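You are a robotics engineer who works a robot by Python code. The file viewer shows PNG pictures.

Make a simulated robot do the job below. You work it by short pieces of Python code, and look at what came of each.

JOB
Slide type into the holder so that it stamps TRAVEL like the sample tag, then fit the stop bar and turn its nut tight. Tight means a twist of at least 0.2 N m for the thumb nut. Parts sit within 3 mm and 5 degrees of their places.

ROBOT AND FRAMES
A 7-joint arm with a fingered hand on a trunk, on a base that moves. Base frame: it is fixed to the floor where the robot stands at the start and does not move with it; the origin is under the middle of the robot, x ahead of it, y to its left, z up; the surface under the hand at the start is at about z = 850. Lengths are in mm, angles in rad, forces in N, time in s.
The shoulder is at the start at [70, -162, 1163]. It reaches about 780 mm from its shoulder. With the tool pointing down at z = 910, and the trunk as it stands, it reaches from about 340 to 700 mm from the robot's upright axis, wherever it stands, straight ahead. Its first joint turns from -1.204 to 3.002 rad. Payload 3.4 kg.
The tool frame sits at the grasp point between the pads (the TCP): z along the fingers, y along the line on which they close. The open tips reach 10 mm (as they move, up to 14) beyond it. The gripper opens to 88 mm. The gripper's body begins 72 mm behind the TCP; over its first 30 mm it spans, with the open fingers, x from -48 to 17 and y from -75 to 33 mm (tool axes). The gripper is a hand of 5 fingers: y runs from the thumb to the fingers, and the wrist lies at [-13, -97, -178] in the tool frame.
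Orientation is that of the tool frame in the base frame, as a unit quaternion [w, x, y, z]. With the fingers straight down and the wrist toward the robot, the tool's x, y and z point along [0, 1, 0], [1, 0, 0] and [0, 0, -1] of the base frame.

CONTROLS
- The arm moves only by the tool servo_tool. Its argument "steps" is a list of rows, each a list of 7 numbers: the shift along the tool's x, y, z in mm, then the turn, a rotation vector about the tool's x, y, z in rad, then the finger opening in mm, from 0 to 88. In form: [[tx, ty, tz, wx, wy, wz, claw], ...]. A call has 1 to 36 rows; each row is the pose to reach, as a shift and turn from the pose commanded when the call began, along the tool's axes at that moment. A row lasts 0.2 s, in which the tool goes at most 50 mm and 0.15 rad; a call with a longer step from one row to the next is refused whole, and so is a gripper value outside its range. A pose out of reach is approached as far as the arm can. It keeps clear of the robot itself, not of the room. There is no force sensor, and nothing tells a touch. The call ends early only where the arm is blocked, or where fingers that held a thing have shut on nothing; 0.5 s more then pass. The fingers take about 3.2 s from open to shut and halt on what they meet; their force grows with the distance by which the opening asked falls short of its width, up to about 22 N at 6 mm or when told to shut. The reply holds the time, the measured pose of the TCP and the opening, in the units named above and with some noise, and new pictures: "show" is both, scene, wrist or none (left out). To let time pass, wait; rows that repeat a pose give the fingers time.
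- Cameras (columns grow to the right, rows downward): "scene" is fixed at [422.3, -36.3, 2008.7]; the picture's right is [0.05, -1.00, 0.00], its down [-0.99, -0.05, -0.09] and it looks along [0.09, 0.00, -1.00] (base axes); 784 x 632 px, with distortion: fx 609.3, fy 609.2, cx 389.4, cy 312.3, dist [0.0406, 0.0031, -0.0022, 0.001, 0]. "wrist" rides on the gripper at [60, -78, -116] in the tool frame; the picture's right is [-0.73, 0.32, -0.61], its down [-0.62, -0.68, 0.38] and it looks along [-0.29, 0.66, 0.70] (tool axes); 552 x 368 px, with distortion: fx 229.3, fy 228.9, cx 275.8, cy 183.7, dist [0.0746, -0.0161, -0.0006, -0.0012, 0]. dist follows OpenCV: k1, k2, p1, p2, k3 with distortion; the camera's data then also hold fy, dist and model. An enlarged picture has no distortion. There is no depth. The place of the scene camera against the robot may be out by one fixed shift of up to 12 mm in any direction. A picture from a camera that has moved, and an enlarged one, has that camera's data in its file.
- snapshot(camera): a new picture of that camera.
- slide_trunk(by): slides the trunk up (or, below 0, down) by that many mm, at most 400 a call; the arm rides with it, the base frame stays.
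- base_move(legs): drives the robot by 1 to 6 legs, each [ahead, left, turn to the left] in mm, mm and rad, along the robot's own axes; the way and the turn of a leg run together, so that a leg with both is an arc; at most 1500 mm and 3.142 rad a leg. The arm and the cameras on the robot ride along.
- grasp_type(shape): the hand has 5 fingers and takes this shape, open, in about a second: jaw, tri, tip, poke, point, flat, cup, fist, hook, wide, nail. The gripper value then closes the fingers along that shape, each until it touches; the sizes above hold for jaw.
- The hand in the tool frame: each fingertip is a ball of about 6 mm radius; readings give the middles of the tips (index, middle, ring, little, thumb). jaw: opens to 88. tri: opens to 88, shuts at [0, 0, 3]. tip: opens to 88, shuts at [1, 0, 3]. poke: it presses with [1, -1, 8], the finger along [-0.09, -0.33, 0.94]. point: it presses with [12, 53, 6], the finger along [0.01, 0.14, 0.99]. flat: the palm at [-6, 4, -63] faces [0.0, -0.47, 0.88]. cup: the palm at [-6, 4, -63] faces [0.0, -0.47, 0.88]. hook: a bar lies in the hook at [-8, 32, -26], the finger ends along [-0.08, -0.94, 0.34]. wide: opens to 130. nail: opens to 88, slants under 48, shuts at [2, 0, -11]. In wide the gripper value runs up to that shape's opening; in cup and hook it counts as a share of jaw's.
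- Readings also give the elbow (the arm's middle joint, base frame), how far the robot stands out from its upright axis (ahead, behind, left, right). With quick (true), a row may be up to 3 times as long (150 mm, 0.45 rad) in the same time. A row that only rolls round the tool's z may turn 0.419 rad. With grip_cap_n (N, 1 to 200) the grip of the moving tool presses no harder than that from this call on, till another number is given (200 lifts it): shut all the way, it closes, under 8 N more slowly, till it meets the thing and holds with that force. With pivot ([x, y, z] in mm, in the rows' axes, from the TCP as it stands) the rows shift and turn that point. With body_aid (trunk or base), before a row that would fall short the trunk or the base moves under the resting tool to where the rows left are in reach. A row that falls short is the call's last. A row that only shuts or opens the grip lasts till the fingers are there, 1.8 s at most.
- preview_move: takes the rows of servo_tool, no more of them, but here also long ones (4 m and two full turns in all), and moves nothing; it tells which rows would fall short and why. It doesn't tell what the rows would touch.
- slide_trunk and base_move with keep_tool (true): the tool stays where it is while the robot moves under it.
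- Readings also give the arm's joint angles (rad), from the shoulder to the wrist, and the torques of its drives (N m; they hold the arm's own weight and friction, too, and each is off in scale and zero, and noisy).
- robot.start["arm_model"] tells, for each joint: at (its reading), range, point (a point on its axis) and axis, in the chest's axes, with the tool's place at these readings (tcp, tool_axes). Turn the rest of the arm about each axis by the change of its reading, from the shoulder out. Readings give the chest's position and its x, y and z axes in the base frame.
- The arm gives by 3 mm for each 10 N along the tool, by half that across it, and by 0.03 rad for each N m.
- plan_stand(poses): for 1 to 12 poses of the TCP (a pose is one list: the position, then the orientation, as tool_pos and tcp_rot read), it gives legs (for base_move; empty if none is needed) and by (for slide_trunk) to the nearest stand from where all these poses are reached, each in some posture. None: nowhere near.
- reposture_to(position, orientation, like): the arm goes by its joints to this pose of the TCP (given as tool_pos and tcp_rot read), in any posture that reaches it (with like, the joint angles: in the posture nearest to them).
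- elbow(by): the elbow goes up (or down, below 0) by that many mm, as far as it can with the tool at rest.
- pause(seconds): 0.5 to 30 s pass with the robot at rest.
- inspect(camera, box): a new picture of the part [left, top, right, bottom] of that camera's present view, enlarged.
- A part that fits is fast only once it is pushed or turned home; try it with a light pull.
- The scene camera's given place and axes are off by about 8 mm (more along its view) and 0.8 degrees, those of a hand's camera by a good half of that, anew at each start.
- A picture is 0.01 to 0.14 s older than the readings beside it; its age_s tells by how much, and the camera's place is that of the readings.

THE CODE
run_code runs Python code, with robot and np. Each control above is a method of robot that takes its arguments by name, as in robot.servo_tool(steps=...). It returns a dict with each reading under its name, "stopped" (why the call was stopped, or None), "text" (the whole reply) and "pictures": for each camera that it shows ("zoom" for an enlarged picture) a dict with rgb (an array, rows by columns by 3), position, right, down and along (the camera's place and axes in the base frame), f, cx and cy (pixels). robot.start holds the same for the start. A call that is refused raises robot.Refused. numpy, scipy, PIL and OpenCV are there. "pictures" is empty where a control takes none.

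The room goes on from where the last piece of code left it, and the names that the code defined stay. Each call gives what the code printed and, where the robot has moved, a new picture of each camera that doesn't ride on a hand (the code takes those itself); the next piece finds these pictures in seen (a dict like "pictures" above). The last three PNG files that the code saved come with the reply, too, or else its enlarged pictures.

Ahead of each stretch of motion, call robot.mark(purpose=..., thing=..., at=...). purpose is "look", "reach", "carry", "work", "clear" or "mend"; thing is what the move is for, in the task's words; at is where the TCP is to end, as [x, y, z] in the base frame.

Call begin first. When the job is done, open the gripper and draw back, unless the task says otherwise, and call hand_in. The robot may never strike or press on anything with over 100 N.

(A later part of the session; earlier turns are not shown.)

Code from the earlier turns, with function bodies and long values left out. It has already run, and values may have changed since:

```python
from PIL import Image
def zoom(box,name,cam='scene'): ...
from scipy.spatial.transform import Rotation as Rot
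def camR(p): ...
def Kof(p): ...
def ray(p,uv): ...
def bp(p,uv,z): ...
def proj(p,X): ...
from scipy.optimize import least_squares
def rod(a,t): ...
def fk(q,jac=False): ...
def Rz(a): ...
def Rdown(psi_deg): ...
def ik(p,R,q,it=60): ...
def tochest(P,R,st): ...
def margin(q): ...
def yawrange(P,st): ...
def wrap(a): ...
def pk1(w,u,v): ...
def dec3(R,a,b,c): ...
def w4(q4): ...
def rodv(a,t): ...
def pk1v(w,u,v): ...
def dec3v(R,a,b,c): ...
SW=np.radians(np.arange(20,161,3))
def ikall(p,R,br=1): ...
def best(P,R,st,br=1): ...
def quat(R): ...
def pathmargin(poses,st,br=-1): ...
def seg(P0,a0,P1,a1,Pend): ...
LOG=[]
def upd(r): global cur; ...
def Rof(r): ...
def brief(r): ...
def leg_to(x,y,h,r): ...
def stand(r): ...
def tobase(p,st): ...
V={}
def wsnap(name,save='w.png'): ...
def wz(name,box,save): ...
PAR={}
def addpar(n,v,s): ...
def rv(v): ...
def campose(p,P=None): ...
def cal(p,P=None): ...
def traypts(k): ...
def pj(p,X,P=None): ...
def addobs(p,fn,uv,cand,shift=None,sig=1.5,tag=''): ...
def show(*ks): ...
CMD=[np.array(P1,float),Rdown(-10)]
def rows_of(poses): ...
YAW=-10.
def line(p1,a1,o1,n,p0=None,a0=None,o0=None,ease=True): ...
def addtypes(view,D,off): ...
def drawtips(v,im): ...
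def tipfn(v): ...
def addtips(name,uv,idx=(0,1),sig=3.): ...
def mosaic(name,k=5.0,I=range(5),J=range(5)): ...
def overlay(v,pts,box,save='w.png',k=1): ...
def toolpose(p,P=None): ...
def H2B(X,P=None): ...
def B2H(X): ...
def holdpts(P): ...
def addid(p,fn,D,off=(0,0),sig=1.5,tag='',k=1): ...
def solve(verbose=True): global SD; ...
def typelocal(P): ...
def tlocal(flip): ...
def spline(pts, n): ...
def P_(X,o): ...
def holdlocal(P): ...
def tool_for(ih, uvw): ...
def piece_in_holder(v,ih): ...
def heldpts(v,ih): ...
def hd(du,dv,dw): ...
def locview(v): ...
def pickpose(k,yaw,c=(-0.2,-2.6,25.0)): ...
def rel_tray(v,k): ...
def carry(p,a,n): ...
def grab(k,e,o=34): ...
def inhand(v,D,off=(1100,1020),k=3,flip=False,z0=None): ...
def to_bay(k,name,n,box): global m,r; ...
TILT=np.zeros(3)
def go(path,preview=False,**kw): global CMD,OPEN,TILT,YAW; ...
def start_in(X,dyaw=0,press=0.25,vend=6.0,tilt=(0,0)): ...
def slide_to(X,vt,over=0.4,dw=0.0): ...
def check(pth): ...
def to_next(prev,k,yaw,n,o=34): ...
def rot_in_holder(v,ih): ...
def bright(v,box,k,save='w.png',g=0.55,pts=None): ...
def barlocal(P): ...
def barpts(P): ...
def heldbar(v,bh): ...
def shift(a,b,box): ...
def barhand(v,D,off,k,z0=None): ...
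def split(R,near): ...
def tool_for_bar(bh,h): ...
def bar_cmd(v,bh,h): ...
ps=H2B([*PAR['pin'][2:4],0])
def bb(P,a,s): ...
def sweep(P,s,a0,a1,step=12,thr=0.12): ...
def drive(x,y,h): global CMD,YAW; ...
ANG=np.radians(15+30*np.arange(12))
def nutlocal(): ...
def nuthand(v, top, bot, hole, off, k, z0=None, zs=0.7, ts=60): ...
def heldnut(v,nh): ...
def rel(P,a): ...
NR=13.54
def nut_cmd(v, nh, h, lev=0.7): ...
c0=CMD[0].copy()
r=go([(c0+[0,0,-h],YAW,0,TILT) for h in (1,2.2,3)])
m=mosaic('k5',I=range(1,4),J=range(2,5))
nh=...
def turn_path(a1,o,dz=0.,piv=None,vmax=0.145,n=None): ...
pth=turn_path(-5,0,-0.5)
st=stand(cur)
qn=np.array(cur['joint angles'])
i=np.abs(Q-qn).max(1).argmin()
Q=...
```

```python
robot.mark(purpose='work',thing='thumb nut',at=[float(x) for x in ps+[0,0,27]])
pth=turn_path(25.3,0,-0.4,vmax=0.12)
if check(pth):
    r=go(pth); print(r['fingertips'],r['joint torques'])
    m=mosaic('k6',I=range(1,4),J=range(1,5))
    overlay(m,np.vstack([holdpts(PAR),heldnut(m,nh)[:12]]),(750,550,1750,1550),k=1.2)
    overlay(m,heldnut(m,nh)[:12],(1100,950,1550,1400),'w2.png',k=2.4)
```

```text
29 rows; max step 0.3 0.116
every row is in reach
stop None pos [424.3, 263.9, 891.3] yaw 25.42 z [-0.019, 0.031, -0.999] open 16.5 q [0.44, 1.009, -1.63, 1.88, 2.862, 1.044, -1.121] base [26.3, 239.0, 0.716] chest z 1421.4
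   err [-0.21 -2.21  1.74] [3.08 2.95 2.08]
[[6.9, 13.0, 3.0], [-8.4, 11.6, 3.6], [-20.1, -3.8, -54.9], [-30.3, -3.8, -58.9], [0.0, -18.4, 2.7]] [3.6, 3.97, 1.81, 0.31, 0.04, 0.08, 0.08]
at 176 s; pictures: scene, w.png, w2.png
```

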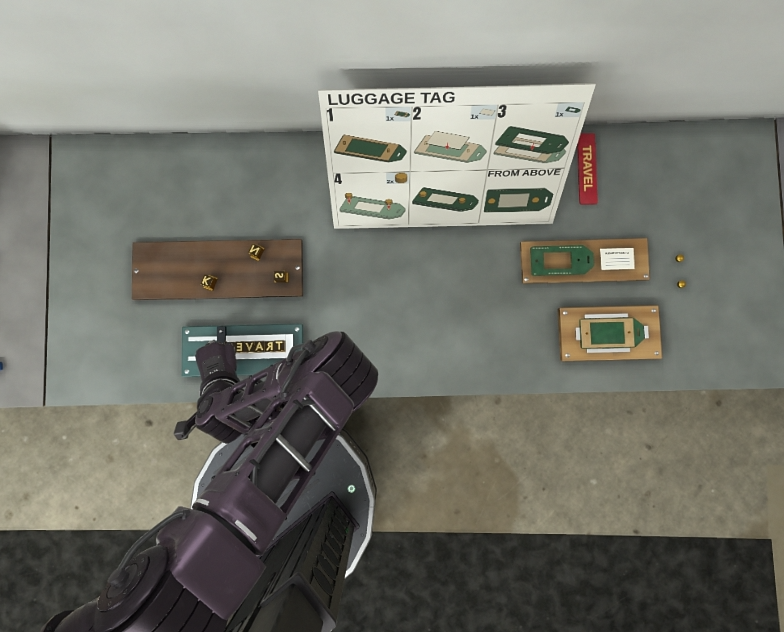

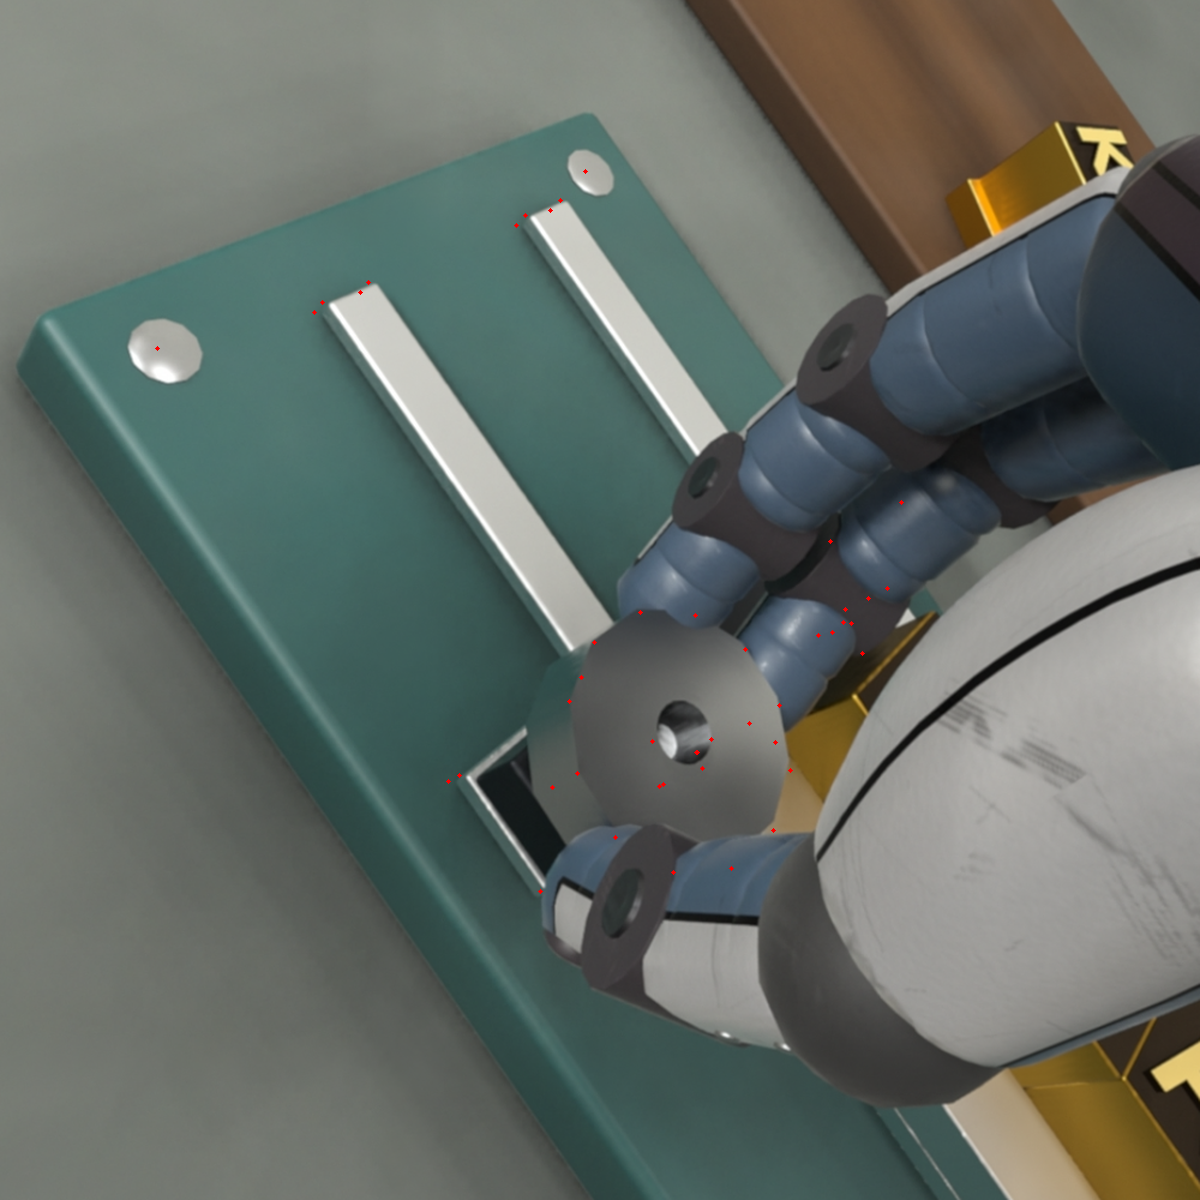

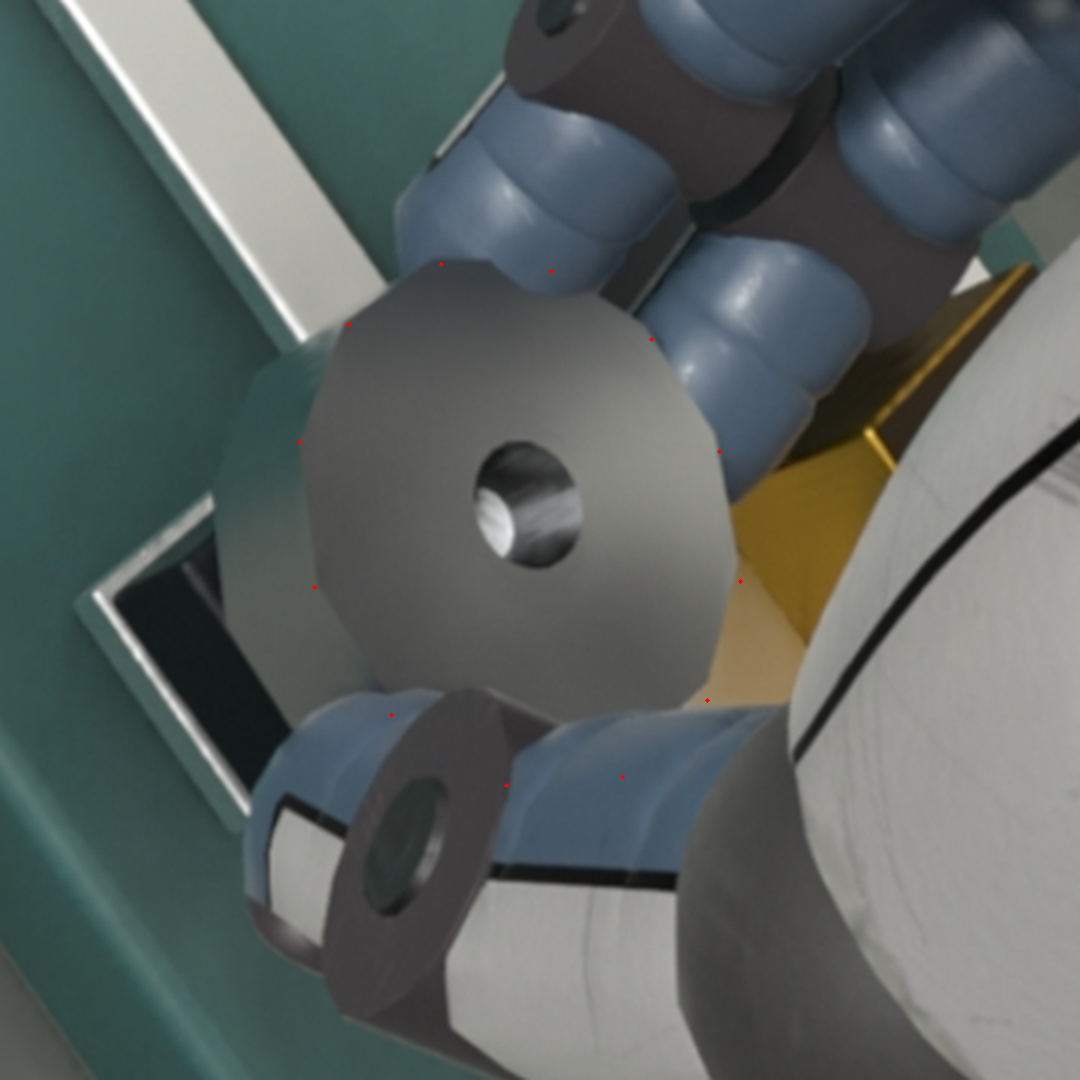

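```python
addid(m,holdpts,{19:(165.5,351),18:(591,172),0:(566,201),1:(531,217),2:(376,283),3:(330,304),36:(468,777)},(750,550),k=1.2,tag='k6',sig=1.2)
locview(m)
nh=nuthand(m,[(349,320),(442,257),(650,330),(716,438),(738,565),(706,688),(300,441),(315,582)],[(254,377),(210,488),(222,620)],[(527.5,504.5)],(1100,950),2.4,ts=40)
print(B2H(heldnut(m,nh)[24:]),toolpose(m)[0]-CMD[0])
Image.fromarray(np.hstack([np.array(Image.fromarray(V[k]['rgb'][1120:1205,1280:1360]).resize((640,680),Image.BICUBIC)) for k in('k5','k6')])).save('w2.png')
c0=CMD[0]+CMD[1]@np.array([0,-1.5,-1]); T=TILT.copy()
robot.mark(purpose='clear',thing='thumb nut',at=[float(x) for x in ps+[0,0,58]])
r=go([(c0,YAW,36,T)])
X=spline([(c0[0],c0[1],905,YAW),(ps[0],ps[1],918,YAW+15),(ps[0],ps[1],920,105)],13)
pth=[(x[:3],x[3],36,T*max(0,1-i/5)) for i,x in enumerate(X)]
if check(pth):
    r=go(pth)
    robot.mark(purpose='reach',thing='thumb nut',at=[float(x) for x in ps+[0,9,35]])
    r=upd(robot.grasp_type(shape='poke')); print(r['text'])
    m=mosaic('l1',I=range(1,4),J=range(1,5))
    overlay(m,np.vstack([holdpts(PAR),tipfn(m)(PAR)]),(750,750,1750,1750),k=1.2)
```

```text
vk6 [-0.64  0.71 -0.4  -0.26  0.97 -1.53] sd [0.24 0.15 0.41 3.47 3.15 1.94] maxres 0.6
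nut top in tool [ 1.25 -1.97 -1.29] tilt deg [-0.41 -1.82] turn -4.9 sd [0.18 0.25 0.41 8.22 7.57 0.  ] maxres 2.7
[[-34.39   8.64  28.6 ]
 [-34.39   8.7   19.6 ]] [-0.94 -0.6   1.33]
stop None pos [421.8, 264.5, 891.4] yaw 25.26 z [-0.018, 0.031, -0.999] open 23.6 q [0.433, 1.012, -1.63, 1.885, 2.855, 1.047, -1.115] base [26.3, 239.1, 0.716] chest z 1420.7
   err [-1.37 -0.94  0.84] [ 3.07  2.99 -0.68]
13 rows; max step 10.5 0.137
every row is in reach
stop None pos [421.4, 264.3, 921.1] yaw 105.06 z [-0.003, 0.008, -1.0] open 35.5 q [0.853, 1.161, -1.939, 1.721, 2.244, -0.093, -1.475] base [26.3, 239.0, 0.716] chest z 1422.4
   err [-0.22 -1.41  1.1 ] [7.67 3.03 1.06]
time: 181.5
tool_pos: [421.3, 264.5, 921.1]
tcp_rot: [-0.001, -0.131, 0.991, 0.004]
opening: 0.0
shape: poke
fingertips: [[1.8, 4.0, 3.5], [-7.8, -3.4, -34.8], [-21.5, -4.8, -43.2], [-33.1, -7.8, -45.9], [8.9, -0.8, -30.8]]
joint angles: [0.853, 1.161, -1.939, 1.723, 2.246, -0.091, -1.475]
joint torques: [7.27, 4.04, 2.83, 0.16, 0.04, 0.16, 0.1]
elbow: [441.4, 24.4, 1318.4]
trunk travel left (down, up): [-907.0, 33.0]
robot x, y, heading: [26.3, 239.0, 0.716]
stands out: [372.0, 261.0, 261.0, 513.0]
chest position: [36.7, 234.6, 1422.4]
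chest axes: [[0.7519, 0.6592, -0.0058], [-0.6592, 0.752, 0.0079], [0.0095, -0.0021, 1.0]]
at 181 s; pictures: scene, w2.png, w.png
```

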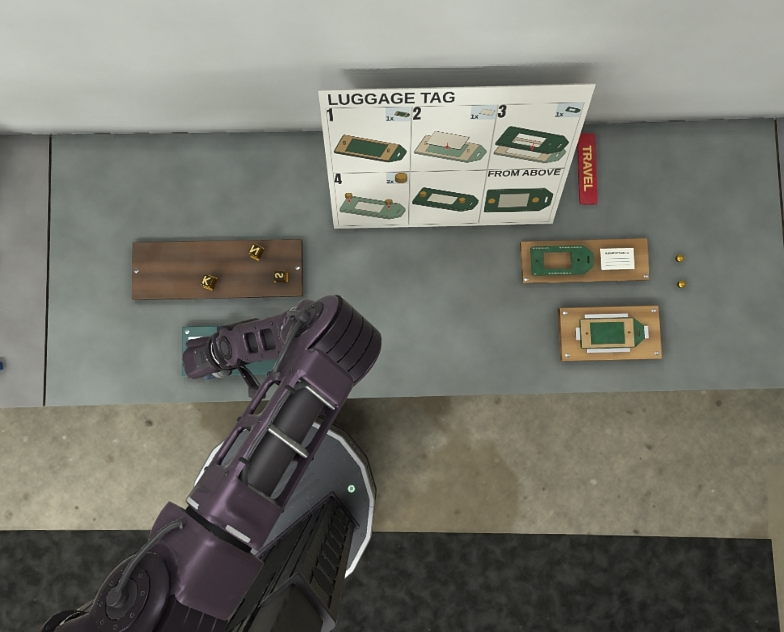

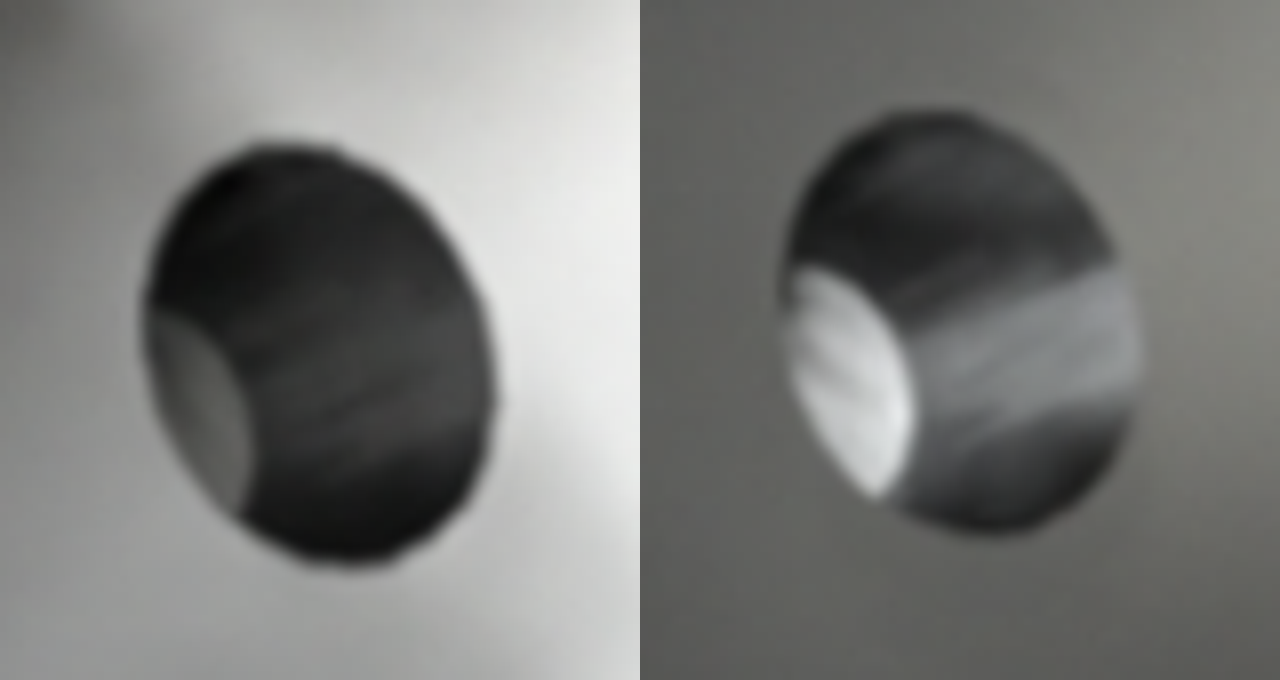

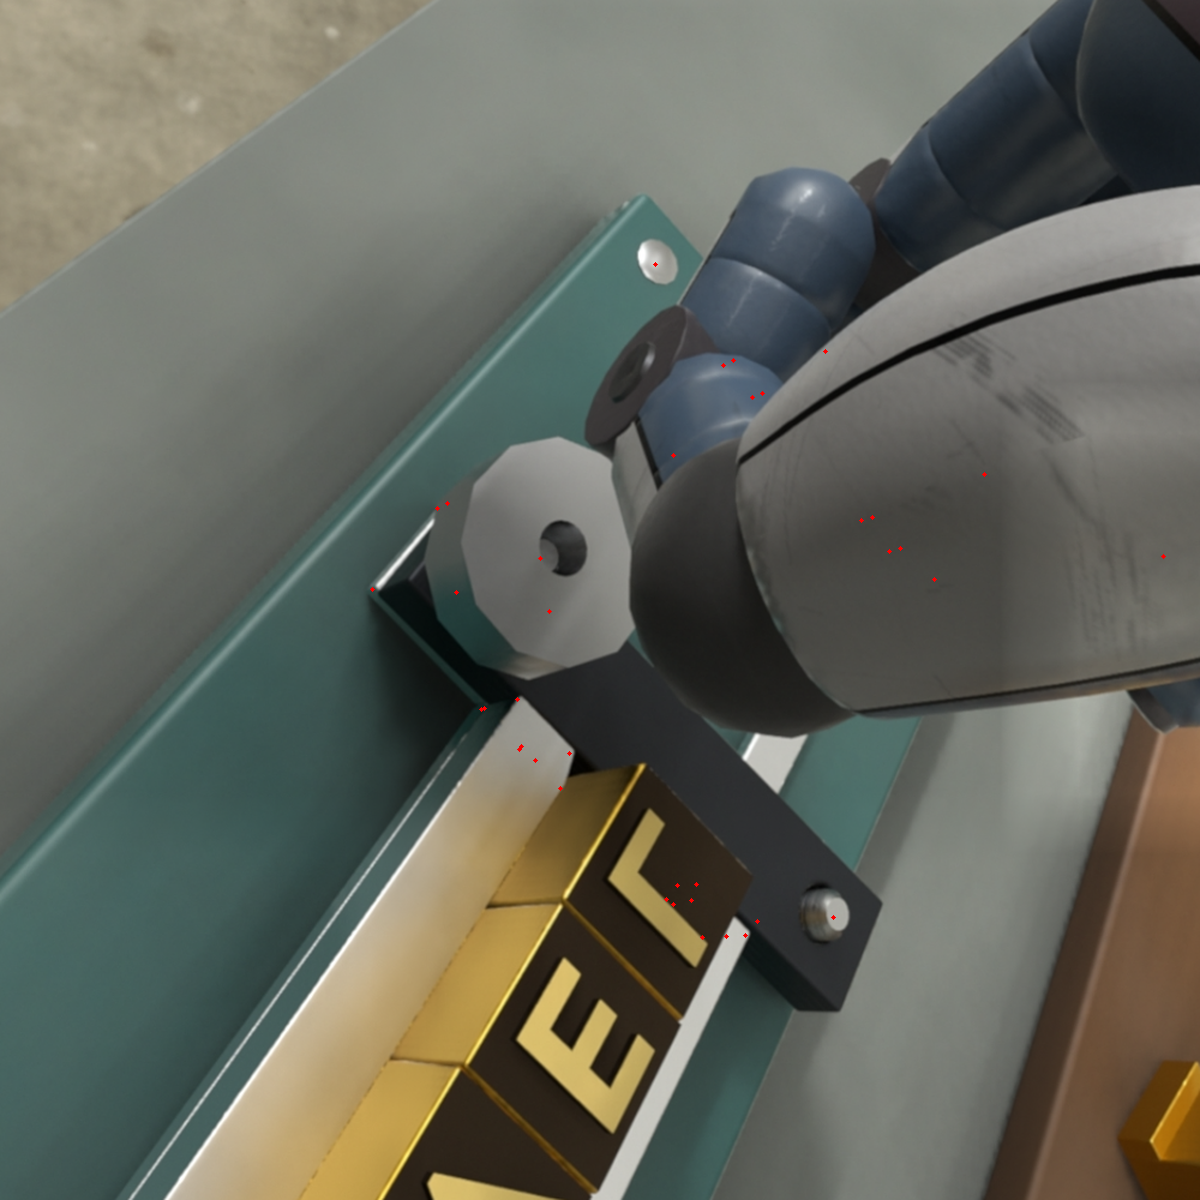

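```python
addid(m,holdpts,{19:(657.5,261),16:(837,915),9:(521,697),8:(574,751),7:(564,786),4:(749,932),37:(376,588)},(750,750),k=1.2,tag='l1',sig=1.2)
locview(m)
def nutfit(v,top,hole,off,k):
    cv=lambda a:(np.array(a,float).reshape(-1,2)+.5)/k-.5+off
    top,hole=cv(top),cv(hole)
    def f(x):
        c=ps+[x[2],x[3],x[0]]; uv=pj(v,np.vstack([c+NR*np.c_[np.cos(ANG+x[1]),np.sin(ANG+x[1]),0*ANG],c]))
        return np.r_[(uv[np.linalg.norm(top[:,None]-uv[None,:12],axis=2).argmin(1)]-top).ravel(),(uv[12]-hole).ravel(),x[2:]/.1]
    s=min((least_squares(f,[h,a,0,0]) for a in(0,.17,.35) for h in (22,26)),key=lambda s:s.cost)
    print('nut top h %.2f flat normal %.1f (mod 30)'%(s.x[0],np.degrees(s.x[1])%30),s.x[2:],'maxres',np.abs(s.fun).max().round(1)); return s.x
x=nutfit(m,[(474,484),(511,446),(557,437),(461,542),(475,605),(511,652),(561,668),(611,654)],[(563,548)],(750,750),1.2)
E0=toolpose(m)[0]-CMD[0]; print(E0)
TIP=np.array([1.7,3.0,3.3]); RC=9.0
def crankpose(phi,h): return ps+[RC*np.cos(np.radians(phi)),RC*np.sin(np.radians(phi)),h+6]-Rdown(YAW)@TIP-E0
p=crankpose(100,x[0]+3)
r=go([((CMD[0]+p)/2+[0,2,1],YAW,88),(p+[0,0,2],YAW,88),(p,YAW,88)]); print(r['fingertips'],r['joint torques'])
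m=mosaic('l2',I=range(1,4),J=range(1,5))
overlay(m,np.vstack([holdpts(PAR),tipfn(m)(PAR)]),(750,750,1750,1750),k=1.2)
pz=zoom([195,340,245,385],'z1.png')
```

```text
vl1 [-0.06 -0.29 -0.49 -0.6   0.01 -1.71] sd [0.22 0.23 0.39 3.23 3.2  2.12] maxres 0.5
nut top h 27.86 flat normal 29.2 (mod 30) [0.03 0.01] maxres 2.6
[-1.35 -0.98 -0.02]
stop None pos [424.1, 272.7, 902.5] yaw 105.06 z [-0.004, 0.003, -1.0] open 0.0 q [0.784, 1.108, -1.871, 1.644, 2.26, -0.112, -1.497] base [26.3, 239.0, 0.716] chest z 1422.4
   err [ 0.28 -0.4  -1.32] [3.44 4.49 1.06]
[[2.1, 0.9, 3.1], [-7.8, -3.4, -38.1], [-20.6, -5.8, -46.5], [-30.9, -8.2, -51.3], [5.4, -2.9, -33.8]] [7.83, 4.4, 2.79, 0.45, 0.08, 0.11, 0.09]
at 183 s; pictures: scene, w.png, z1.png
```

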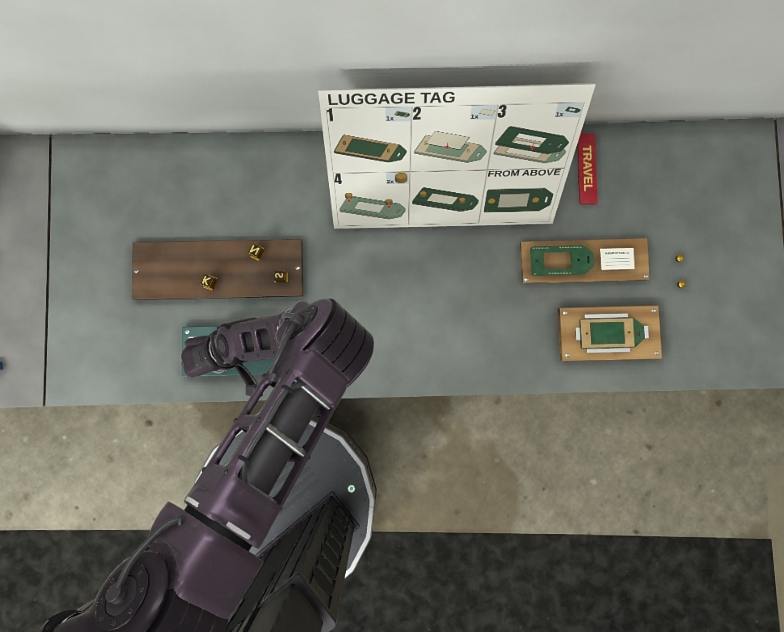

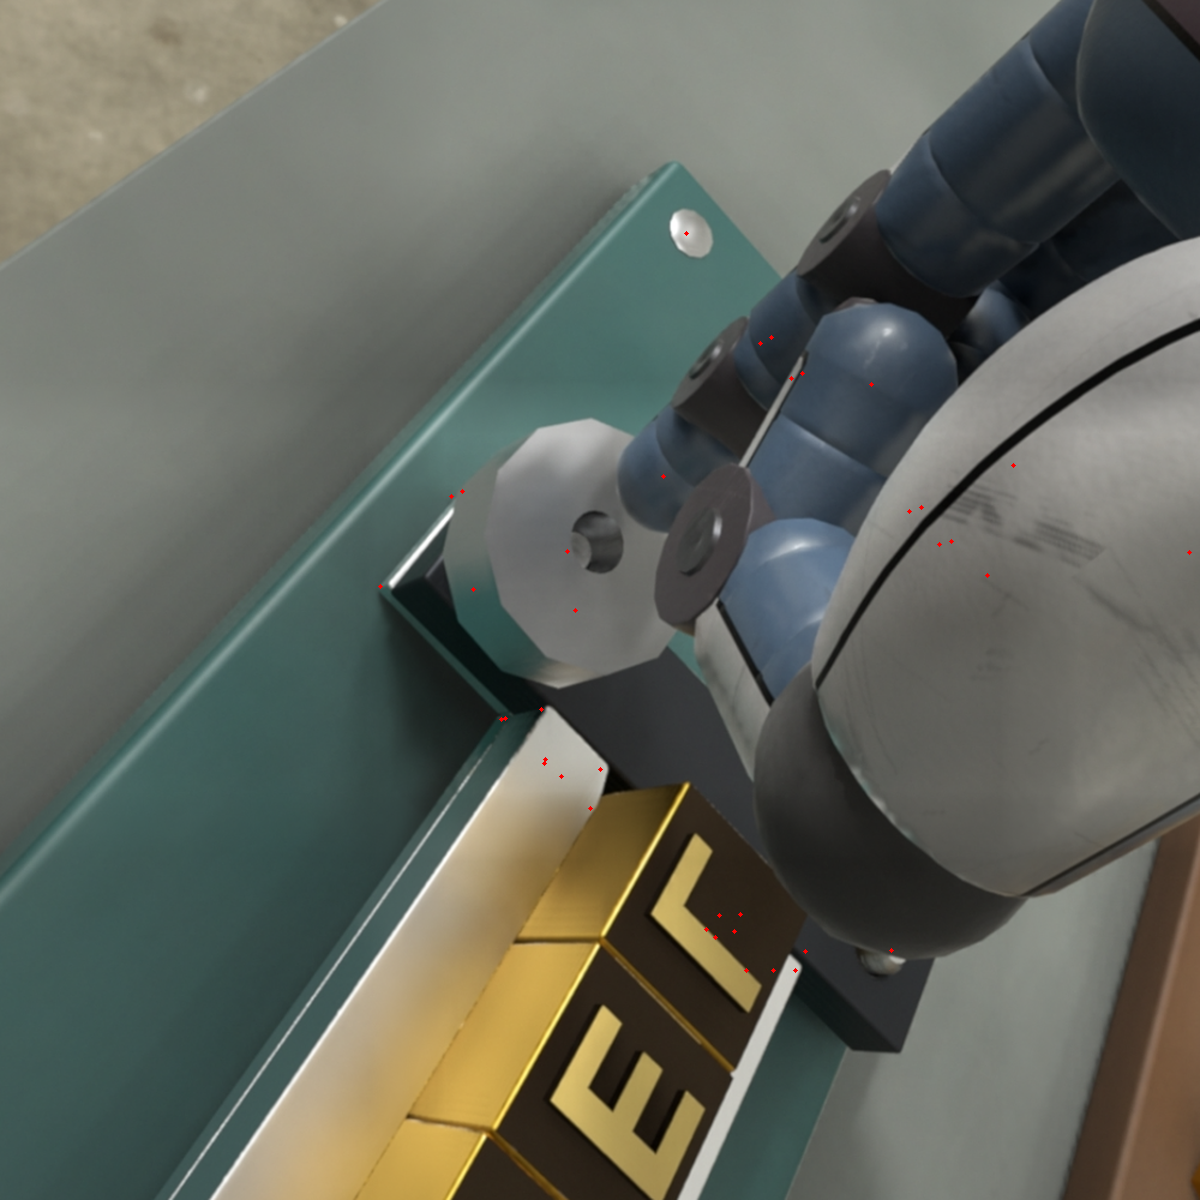

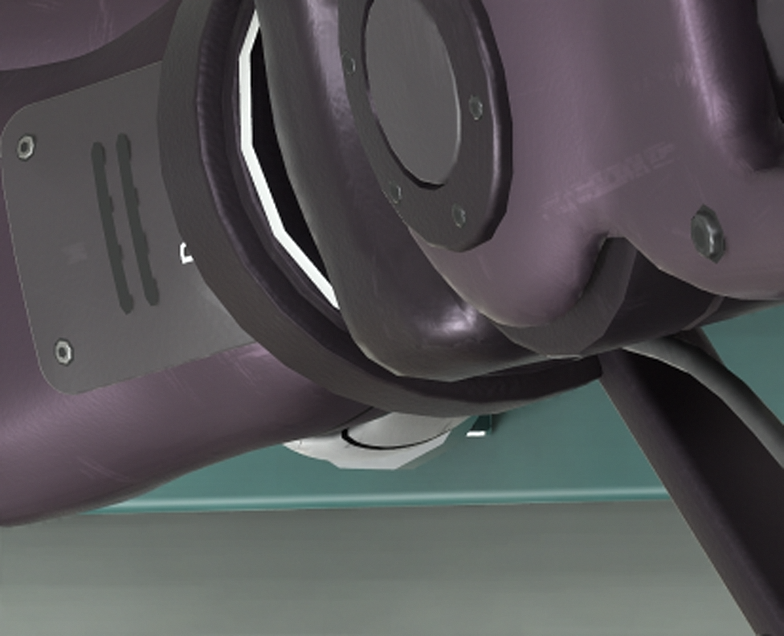

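```python
import inspect as _i
m=V['l2']
addid(m,holdpts,{19:(691,232),9:(549,707),8:(609,767),7:(598,805),4:(801,967),37:(387,586)},(750,750),k=1.2,tag='l2')
locview(m)
pt,Rt=toolpose(m); print('tool',pt,pt-CMD[0], Rot.from_matrix(Rt@CMD[1].T).as_rotvec()*1e3)
tp=tipfn(m)(PAR); print(tp-ps)
for i in range(6):
    r=robot.snapshot(camera='wrist'); 
    print(r.get('fingertips'))
print([ (l['fingertips'][0]) for l in LOG[-4:]])
c=ps+[0,0,27.86]
pts=np.vstack([tp[:1],c,c+NR*np.c_[np.cos(ANG+np.radians(29.2)),np.sin(ANG+np.radians(29.2)),0*ANG],holdpts(PAR)])
overlay(m,pts,(750,750,1750,1750),'w.png',1.2)
print(cur['text'])
```

```text
vl2 [-0.51 -0.74 -0.14 -0.17  0.43 -1.73] sd [0.22 0.23 0.43 3.37 3.52 2.52] maxres 1.0
tool [422.68 271.89 902.54] [-1.14 -1.21 -1.28] [ 2.78  5.35 -1.36]
[[-1.21  6.51 35.81]
 [ 9.68  4.79 76.95]
 [22.71  5.75 85.28]
 [33.31  6.07 90.03]
 [-3.23  1.89 72.71]]
None
None
None
None
None
None
[[7.0, 16.6, 2.8], [6.8, 23.3, 2.9], [1.8, 4.0, 3.5], [2.1, 0.9, 3.1]]
time: 182.6
tool_pos: [424.1, 272.7, 902.5]
tcp_rot: [-0.002, -0.131, 0.991, 0.002]
opening: 0.0
shape: poke
fingertips: [[2.1, 0.9, 3.1], [-7.8, -3.4, -38.1], [-20.6, -5.8, -46.5], [-30.9, -8.2, -51.3], [5.4, -2.9, -33.8]]
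joint angles: [0.784, 1.108, -1.871, 1.644, 2.26, -0.112, -1.497]
joint torques: [7.83, 4.4, 2.79, 0.45, 0.08, 0.11, 0.09]
elbow: [438.7, 37.1, 1301.2]
joints allow a turn about the tool's z of: [1.222, -3.665]
trunk travel left (down, up): [-907.0, 33.0]
robot x, y, heading: [26.3, 239.0, 0.716]
stands out: [379.0, 261.0, 261.0, 503.0]
chest position: [36.7, 234.7, 1422.4]
chest axes: [[0.7519, 0.6592, -0.0058], [-0.6592, 0.752, 0.0078], [0.0095, -0.0021, 1.0]]
at 183 s; pictures: w.png
```

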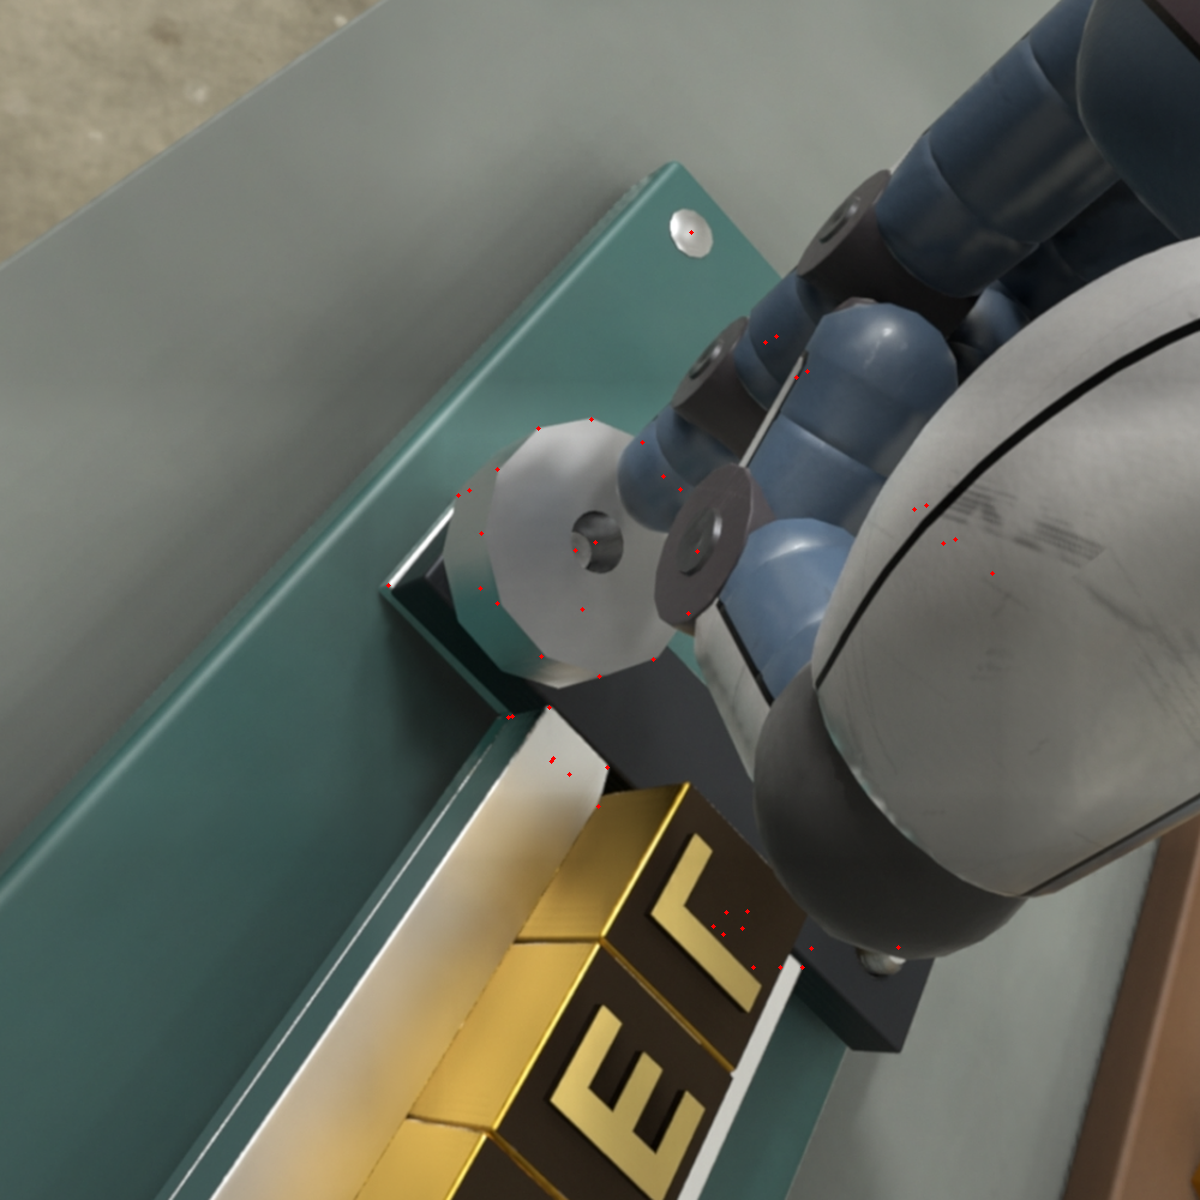

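```python
OFFC=CMD[0]-tp[0]
def crank(phi,hc,rc=9.): return ps+[rc*np.cos(np.radians(phi)),rc*np.sin(np.radians(phi)),hc]+OFFC
pth=[(crank(100,34.0),105,88),(crank(97,32.2),105,88)]
n=16
for i in range(1,n+1):
    t=i/n; pth.append((crank(97-357*t,32.0-0.8*t),105,88))
if check(pth):
    robot.mark(purpose='work',thing='thumb nut',at=pth[-1][0].tolist())
    r=go(pth); print(r['fingertips'][0],r['joint torques'])
    m=mosaic('n1',I=range(1,4),J=range(2,5))
    overlay(m,None,(750,750,1750,1750),'w.png',1.2)
```

```text
18 rows; max step 3.5 0.0
every row is in reach
stop None pos [423.0, 274.0, 901.1] yaw 105.06 z [-0.006, 0.003, -1.0] open 0.0 q [0.768, 1.1, -1.85, 1.632, 2.234, -0.119, -1.473] base [26.3, 239.0, 0.716] chest z 1421.4
   err [-0.48 -1.45  1.89] [3.18 6.47 1.06]
[1.7, -0.8, 1.5] [7.52, 4.2, 3.03, -0.15, 0.0, 0.43, 0.0]
at 187 s; pictures: scene, w.png
```

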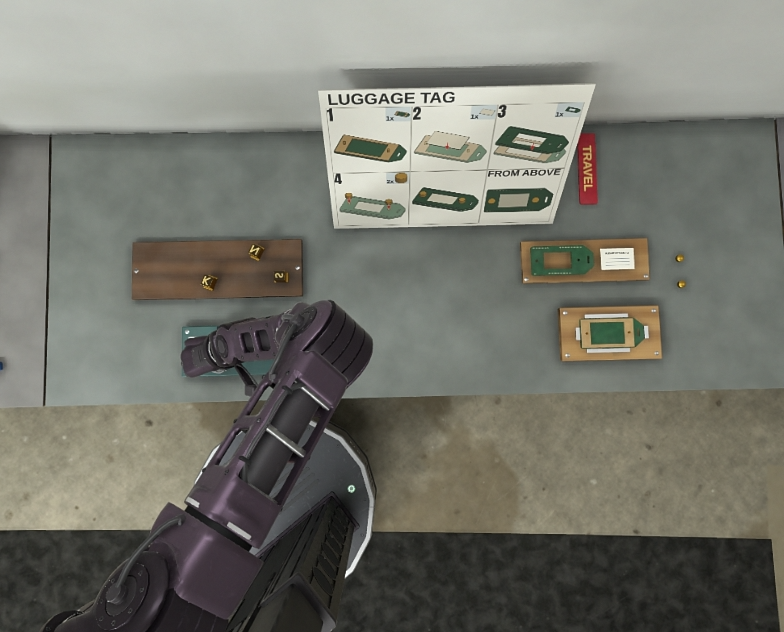

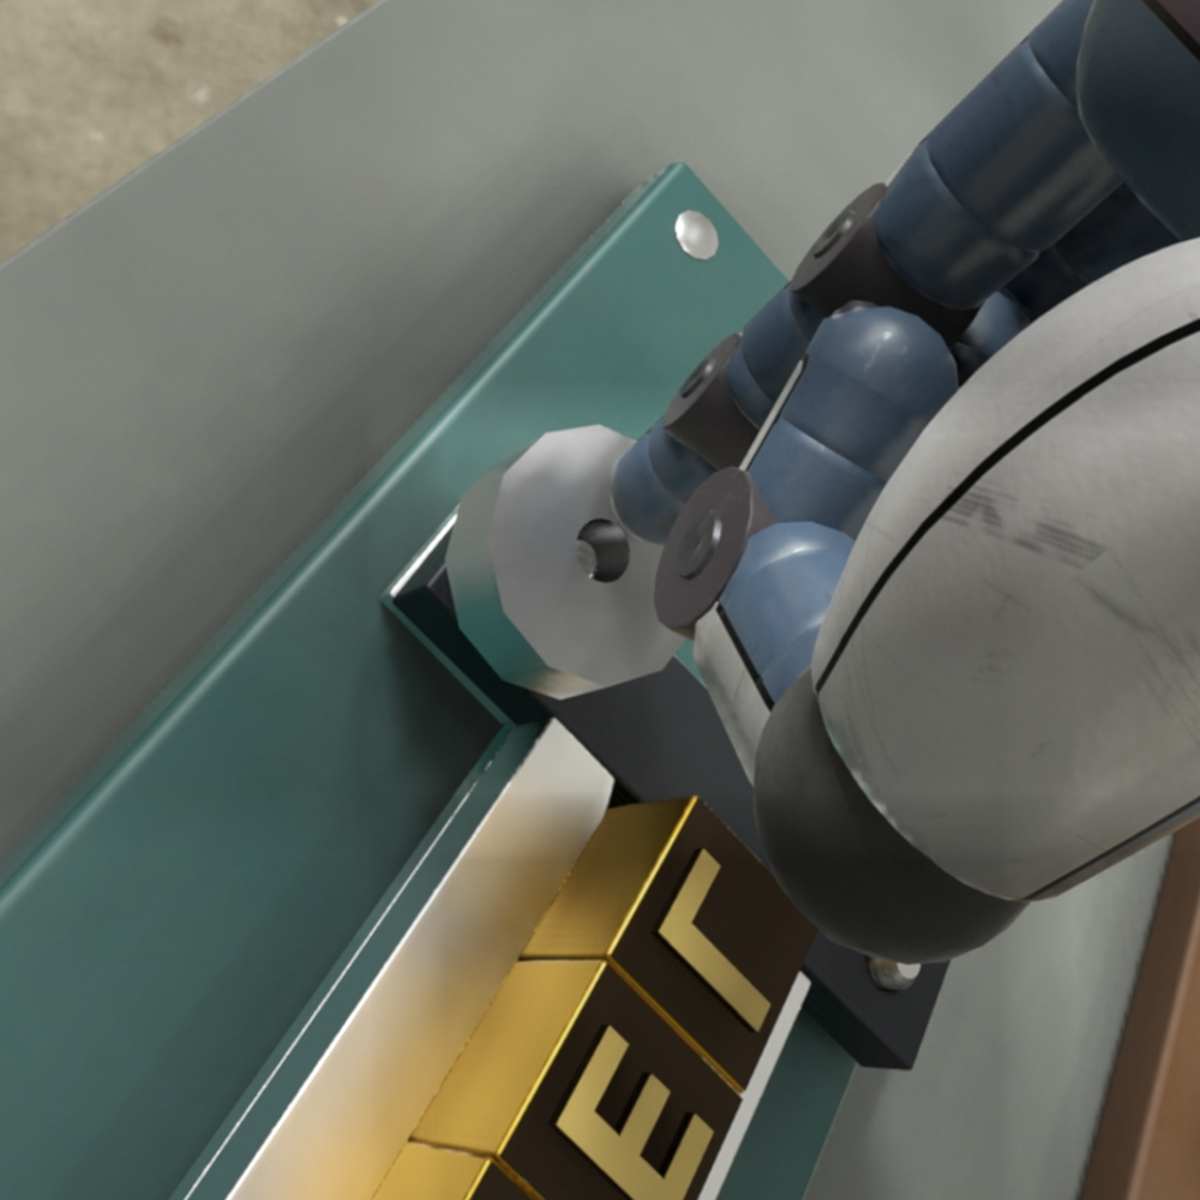

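```python
m=V['n1']
addid(m,holdpts,{19:(696,234),9:(553,719),8:(615,781),7:(604,819),4:(810,982),37:(386,597)},(750,750),k=1.2,tag='n1')
locview(m)
x=nutfit(m,[(594,425),(541,435),(499,477),(484,543),(501,613),(657,670),(602,686)],[(602,551)],(750,750),1.2)
tp=tipfn(m)(PAR); print(tp[0]-ps)
a=V['l2']['rgb'][1070:1370,1060:1360]; b=m['rgb'][1077:1377,1064:1364]
im=np.hstack([a,b]).astype(float); im=(255*(im/255)**0.7).astype(np.uint8)
Image.fromarray(im).resize((1800,900),Image.LANCZOS).save('w.png')
```

```text
vn1 [ 0.03 -0.2  -0.52 -0.86  0.37 -3.31] sd [0.22 0.24 0.44 3.42 3.54 2.64] maxres 1.7
nut top h 27.84 flat normal 29.0 (mod 30) [-0.07  0.09] maxres 2.3
[-0.82  6.67 35.31]
at 187 s; pictures: w.png
```

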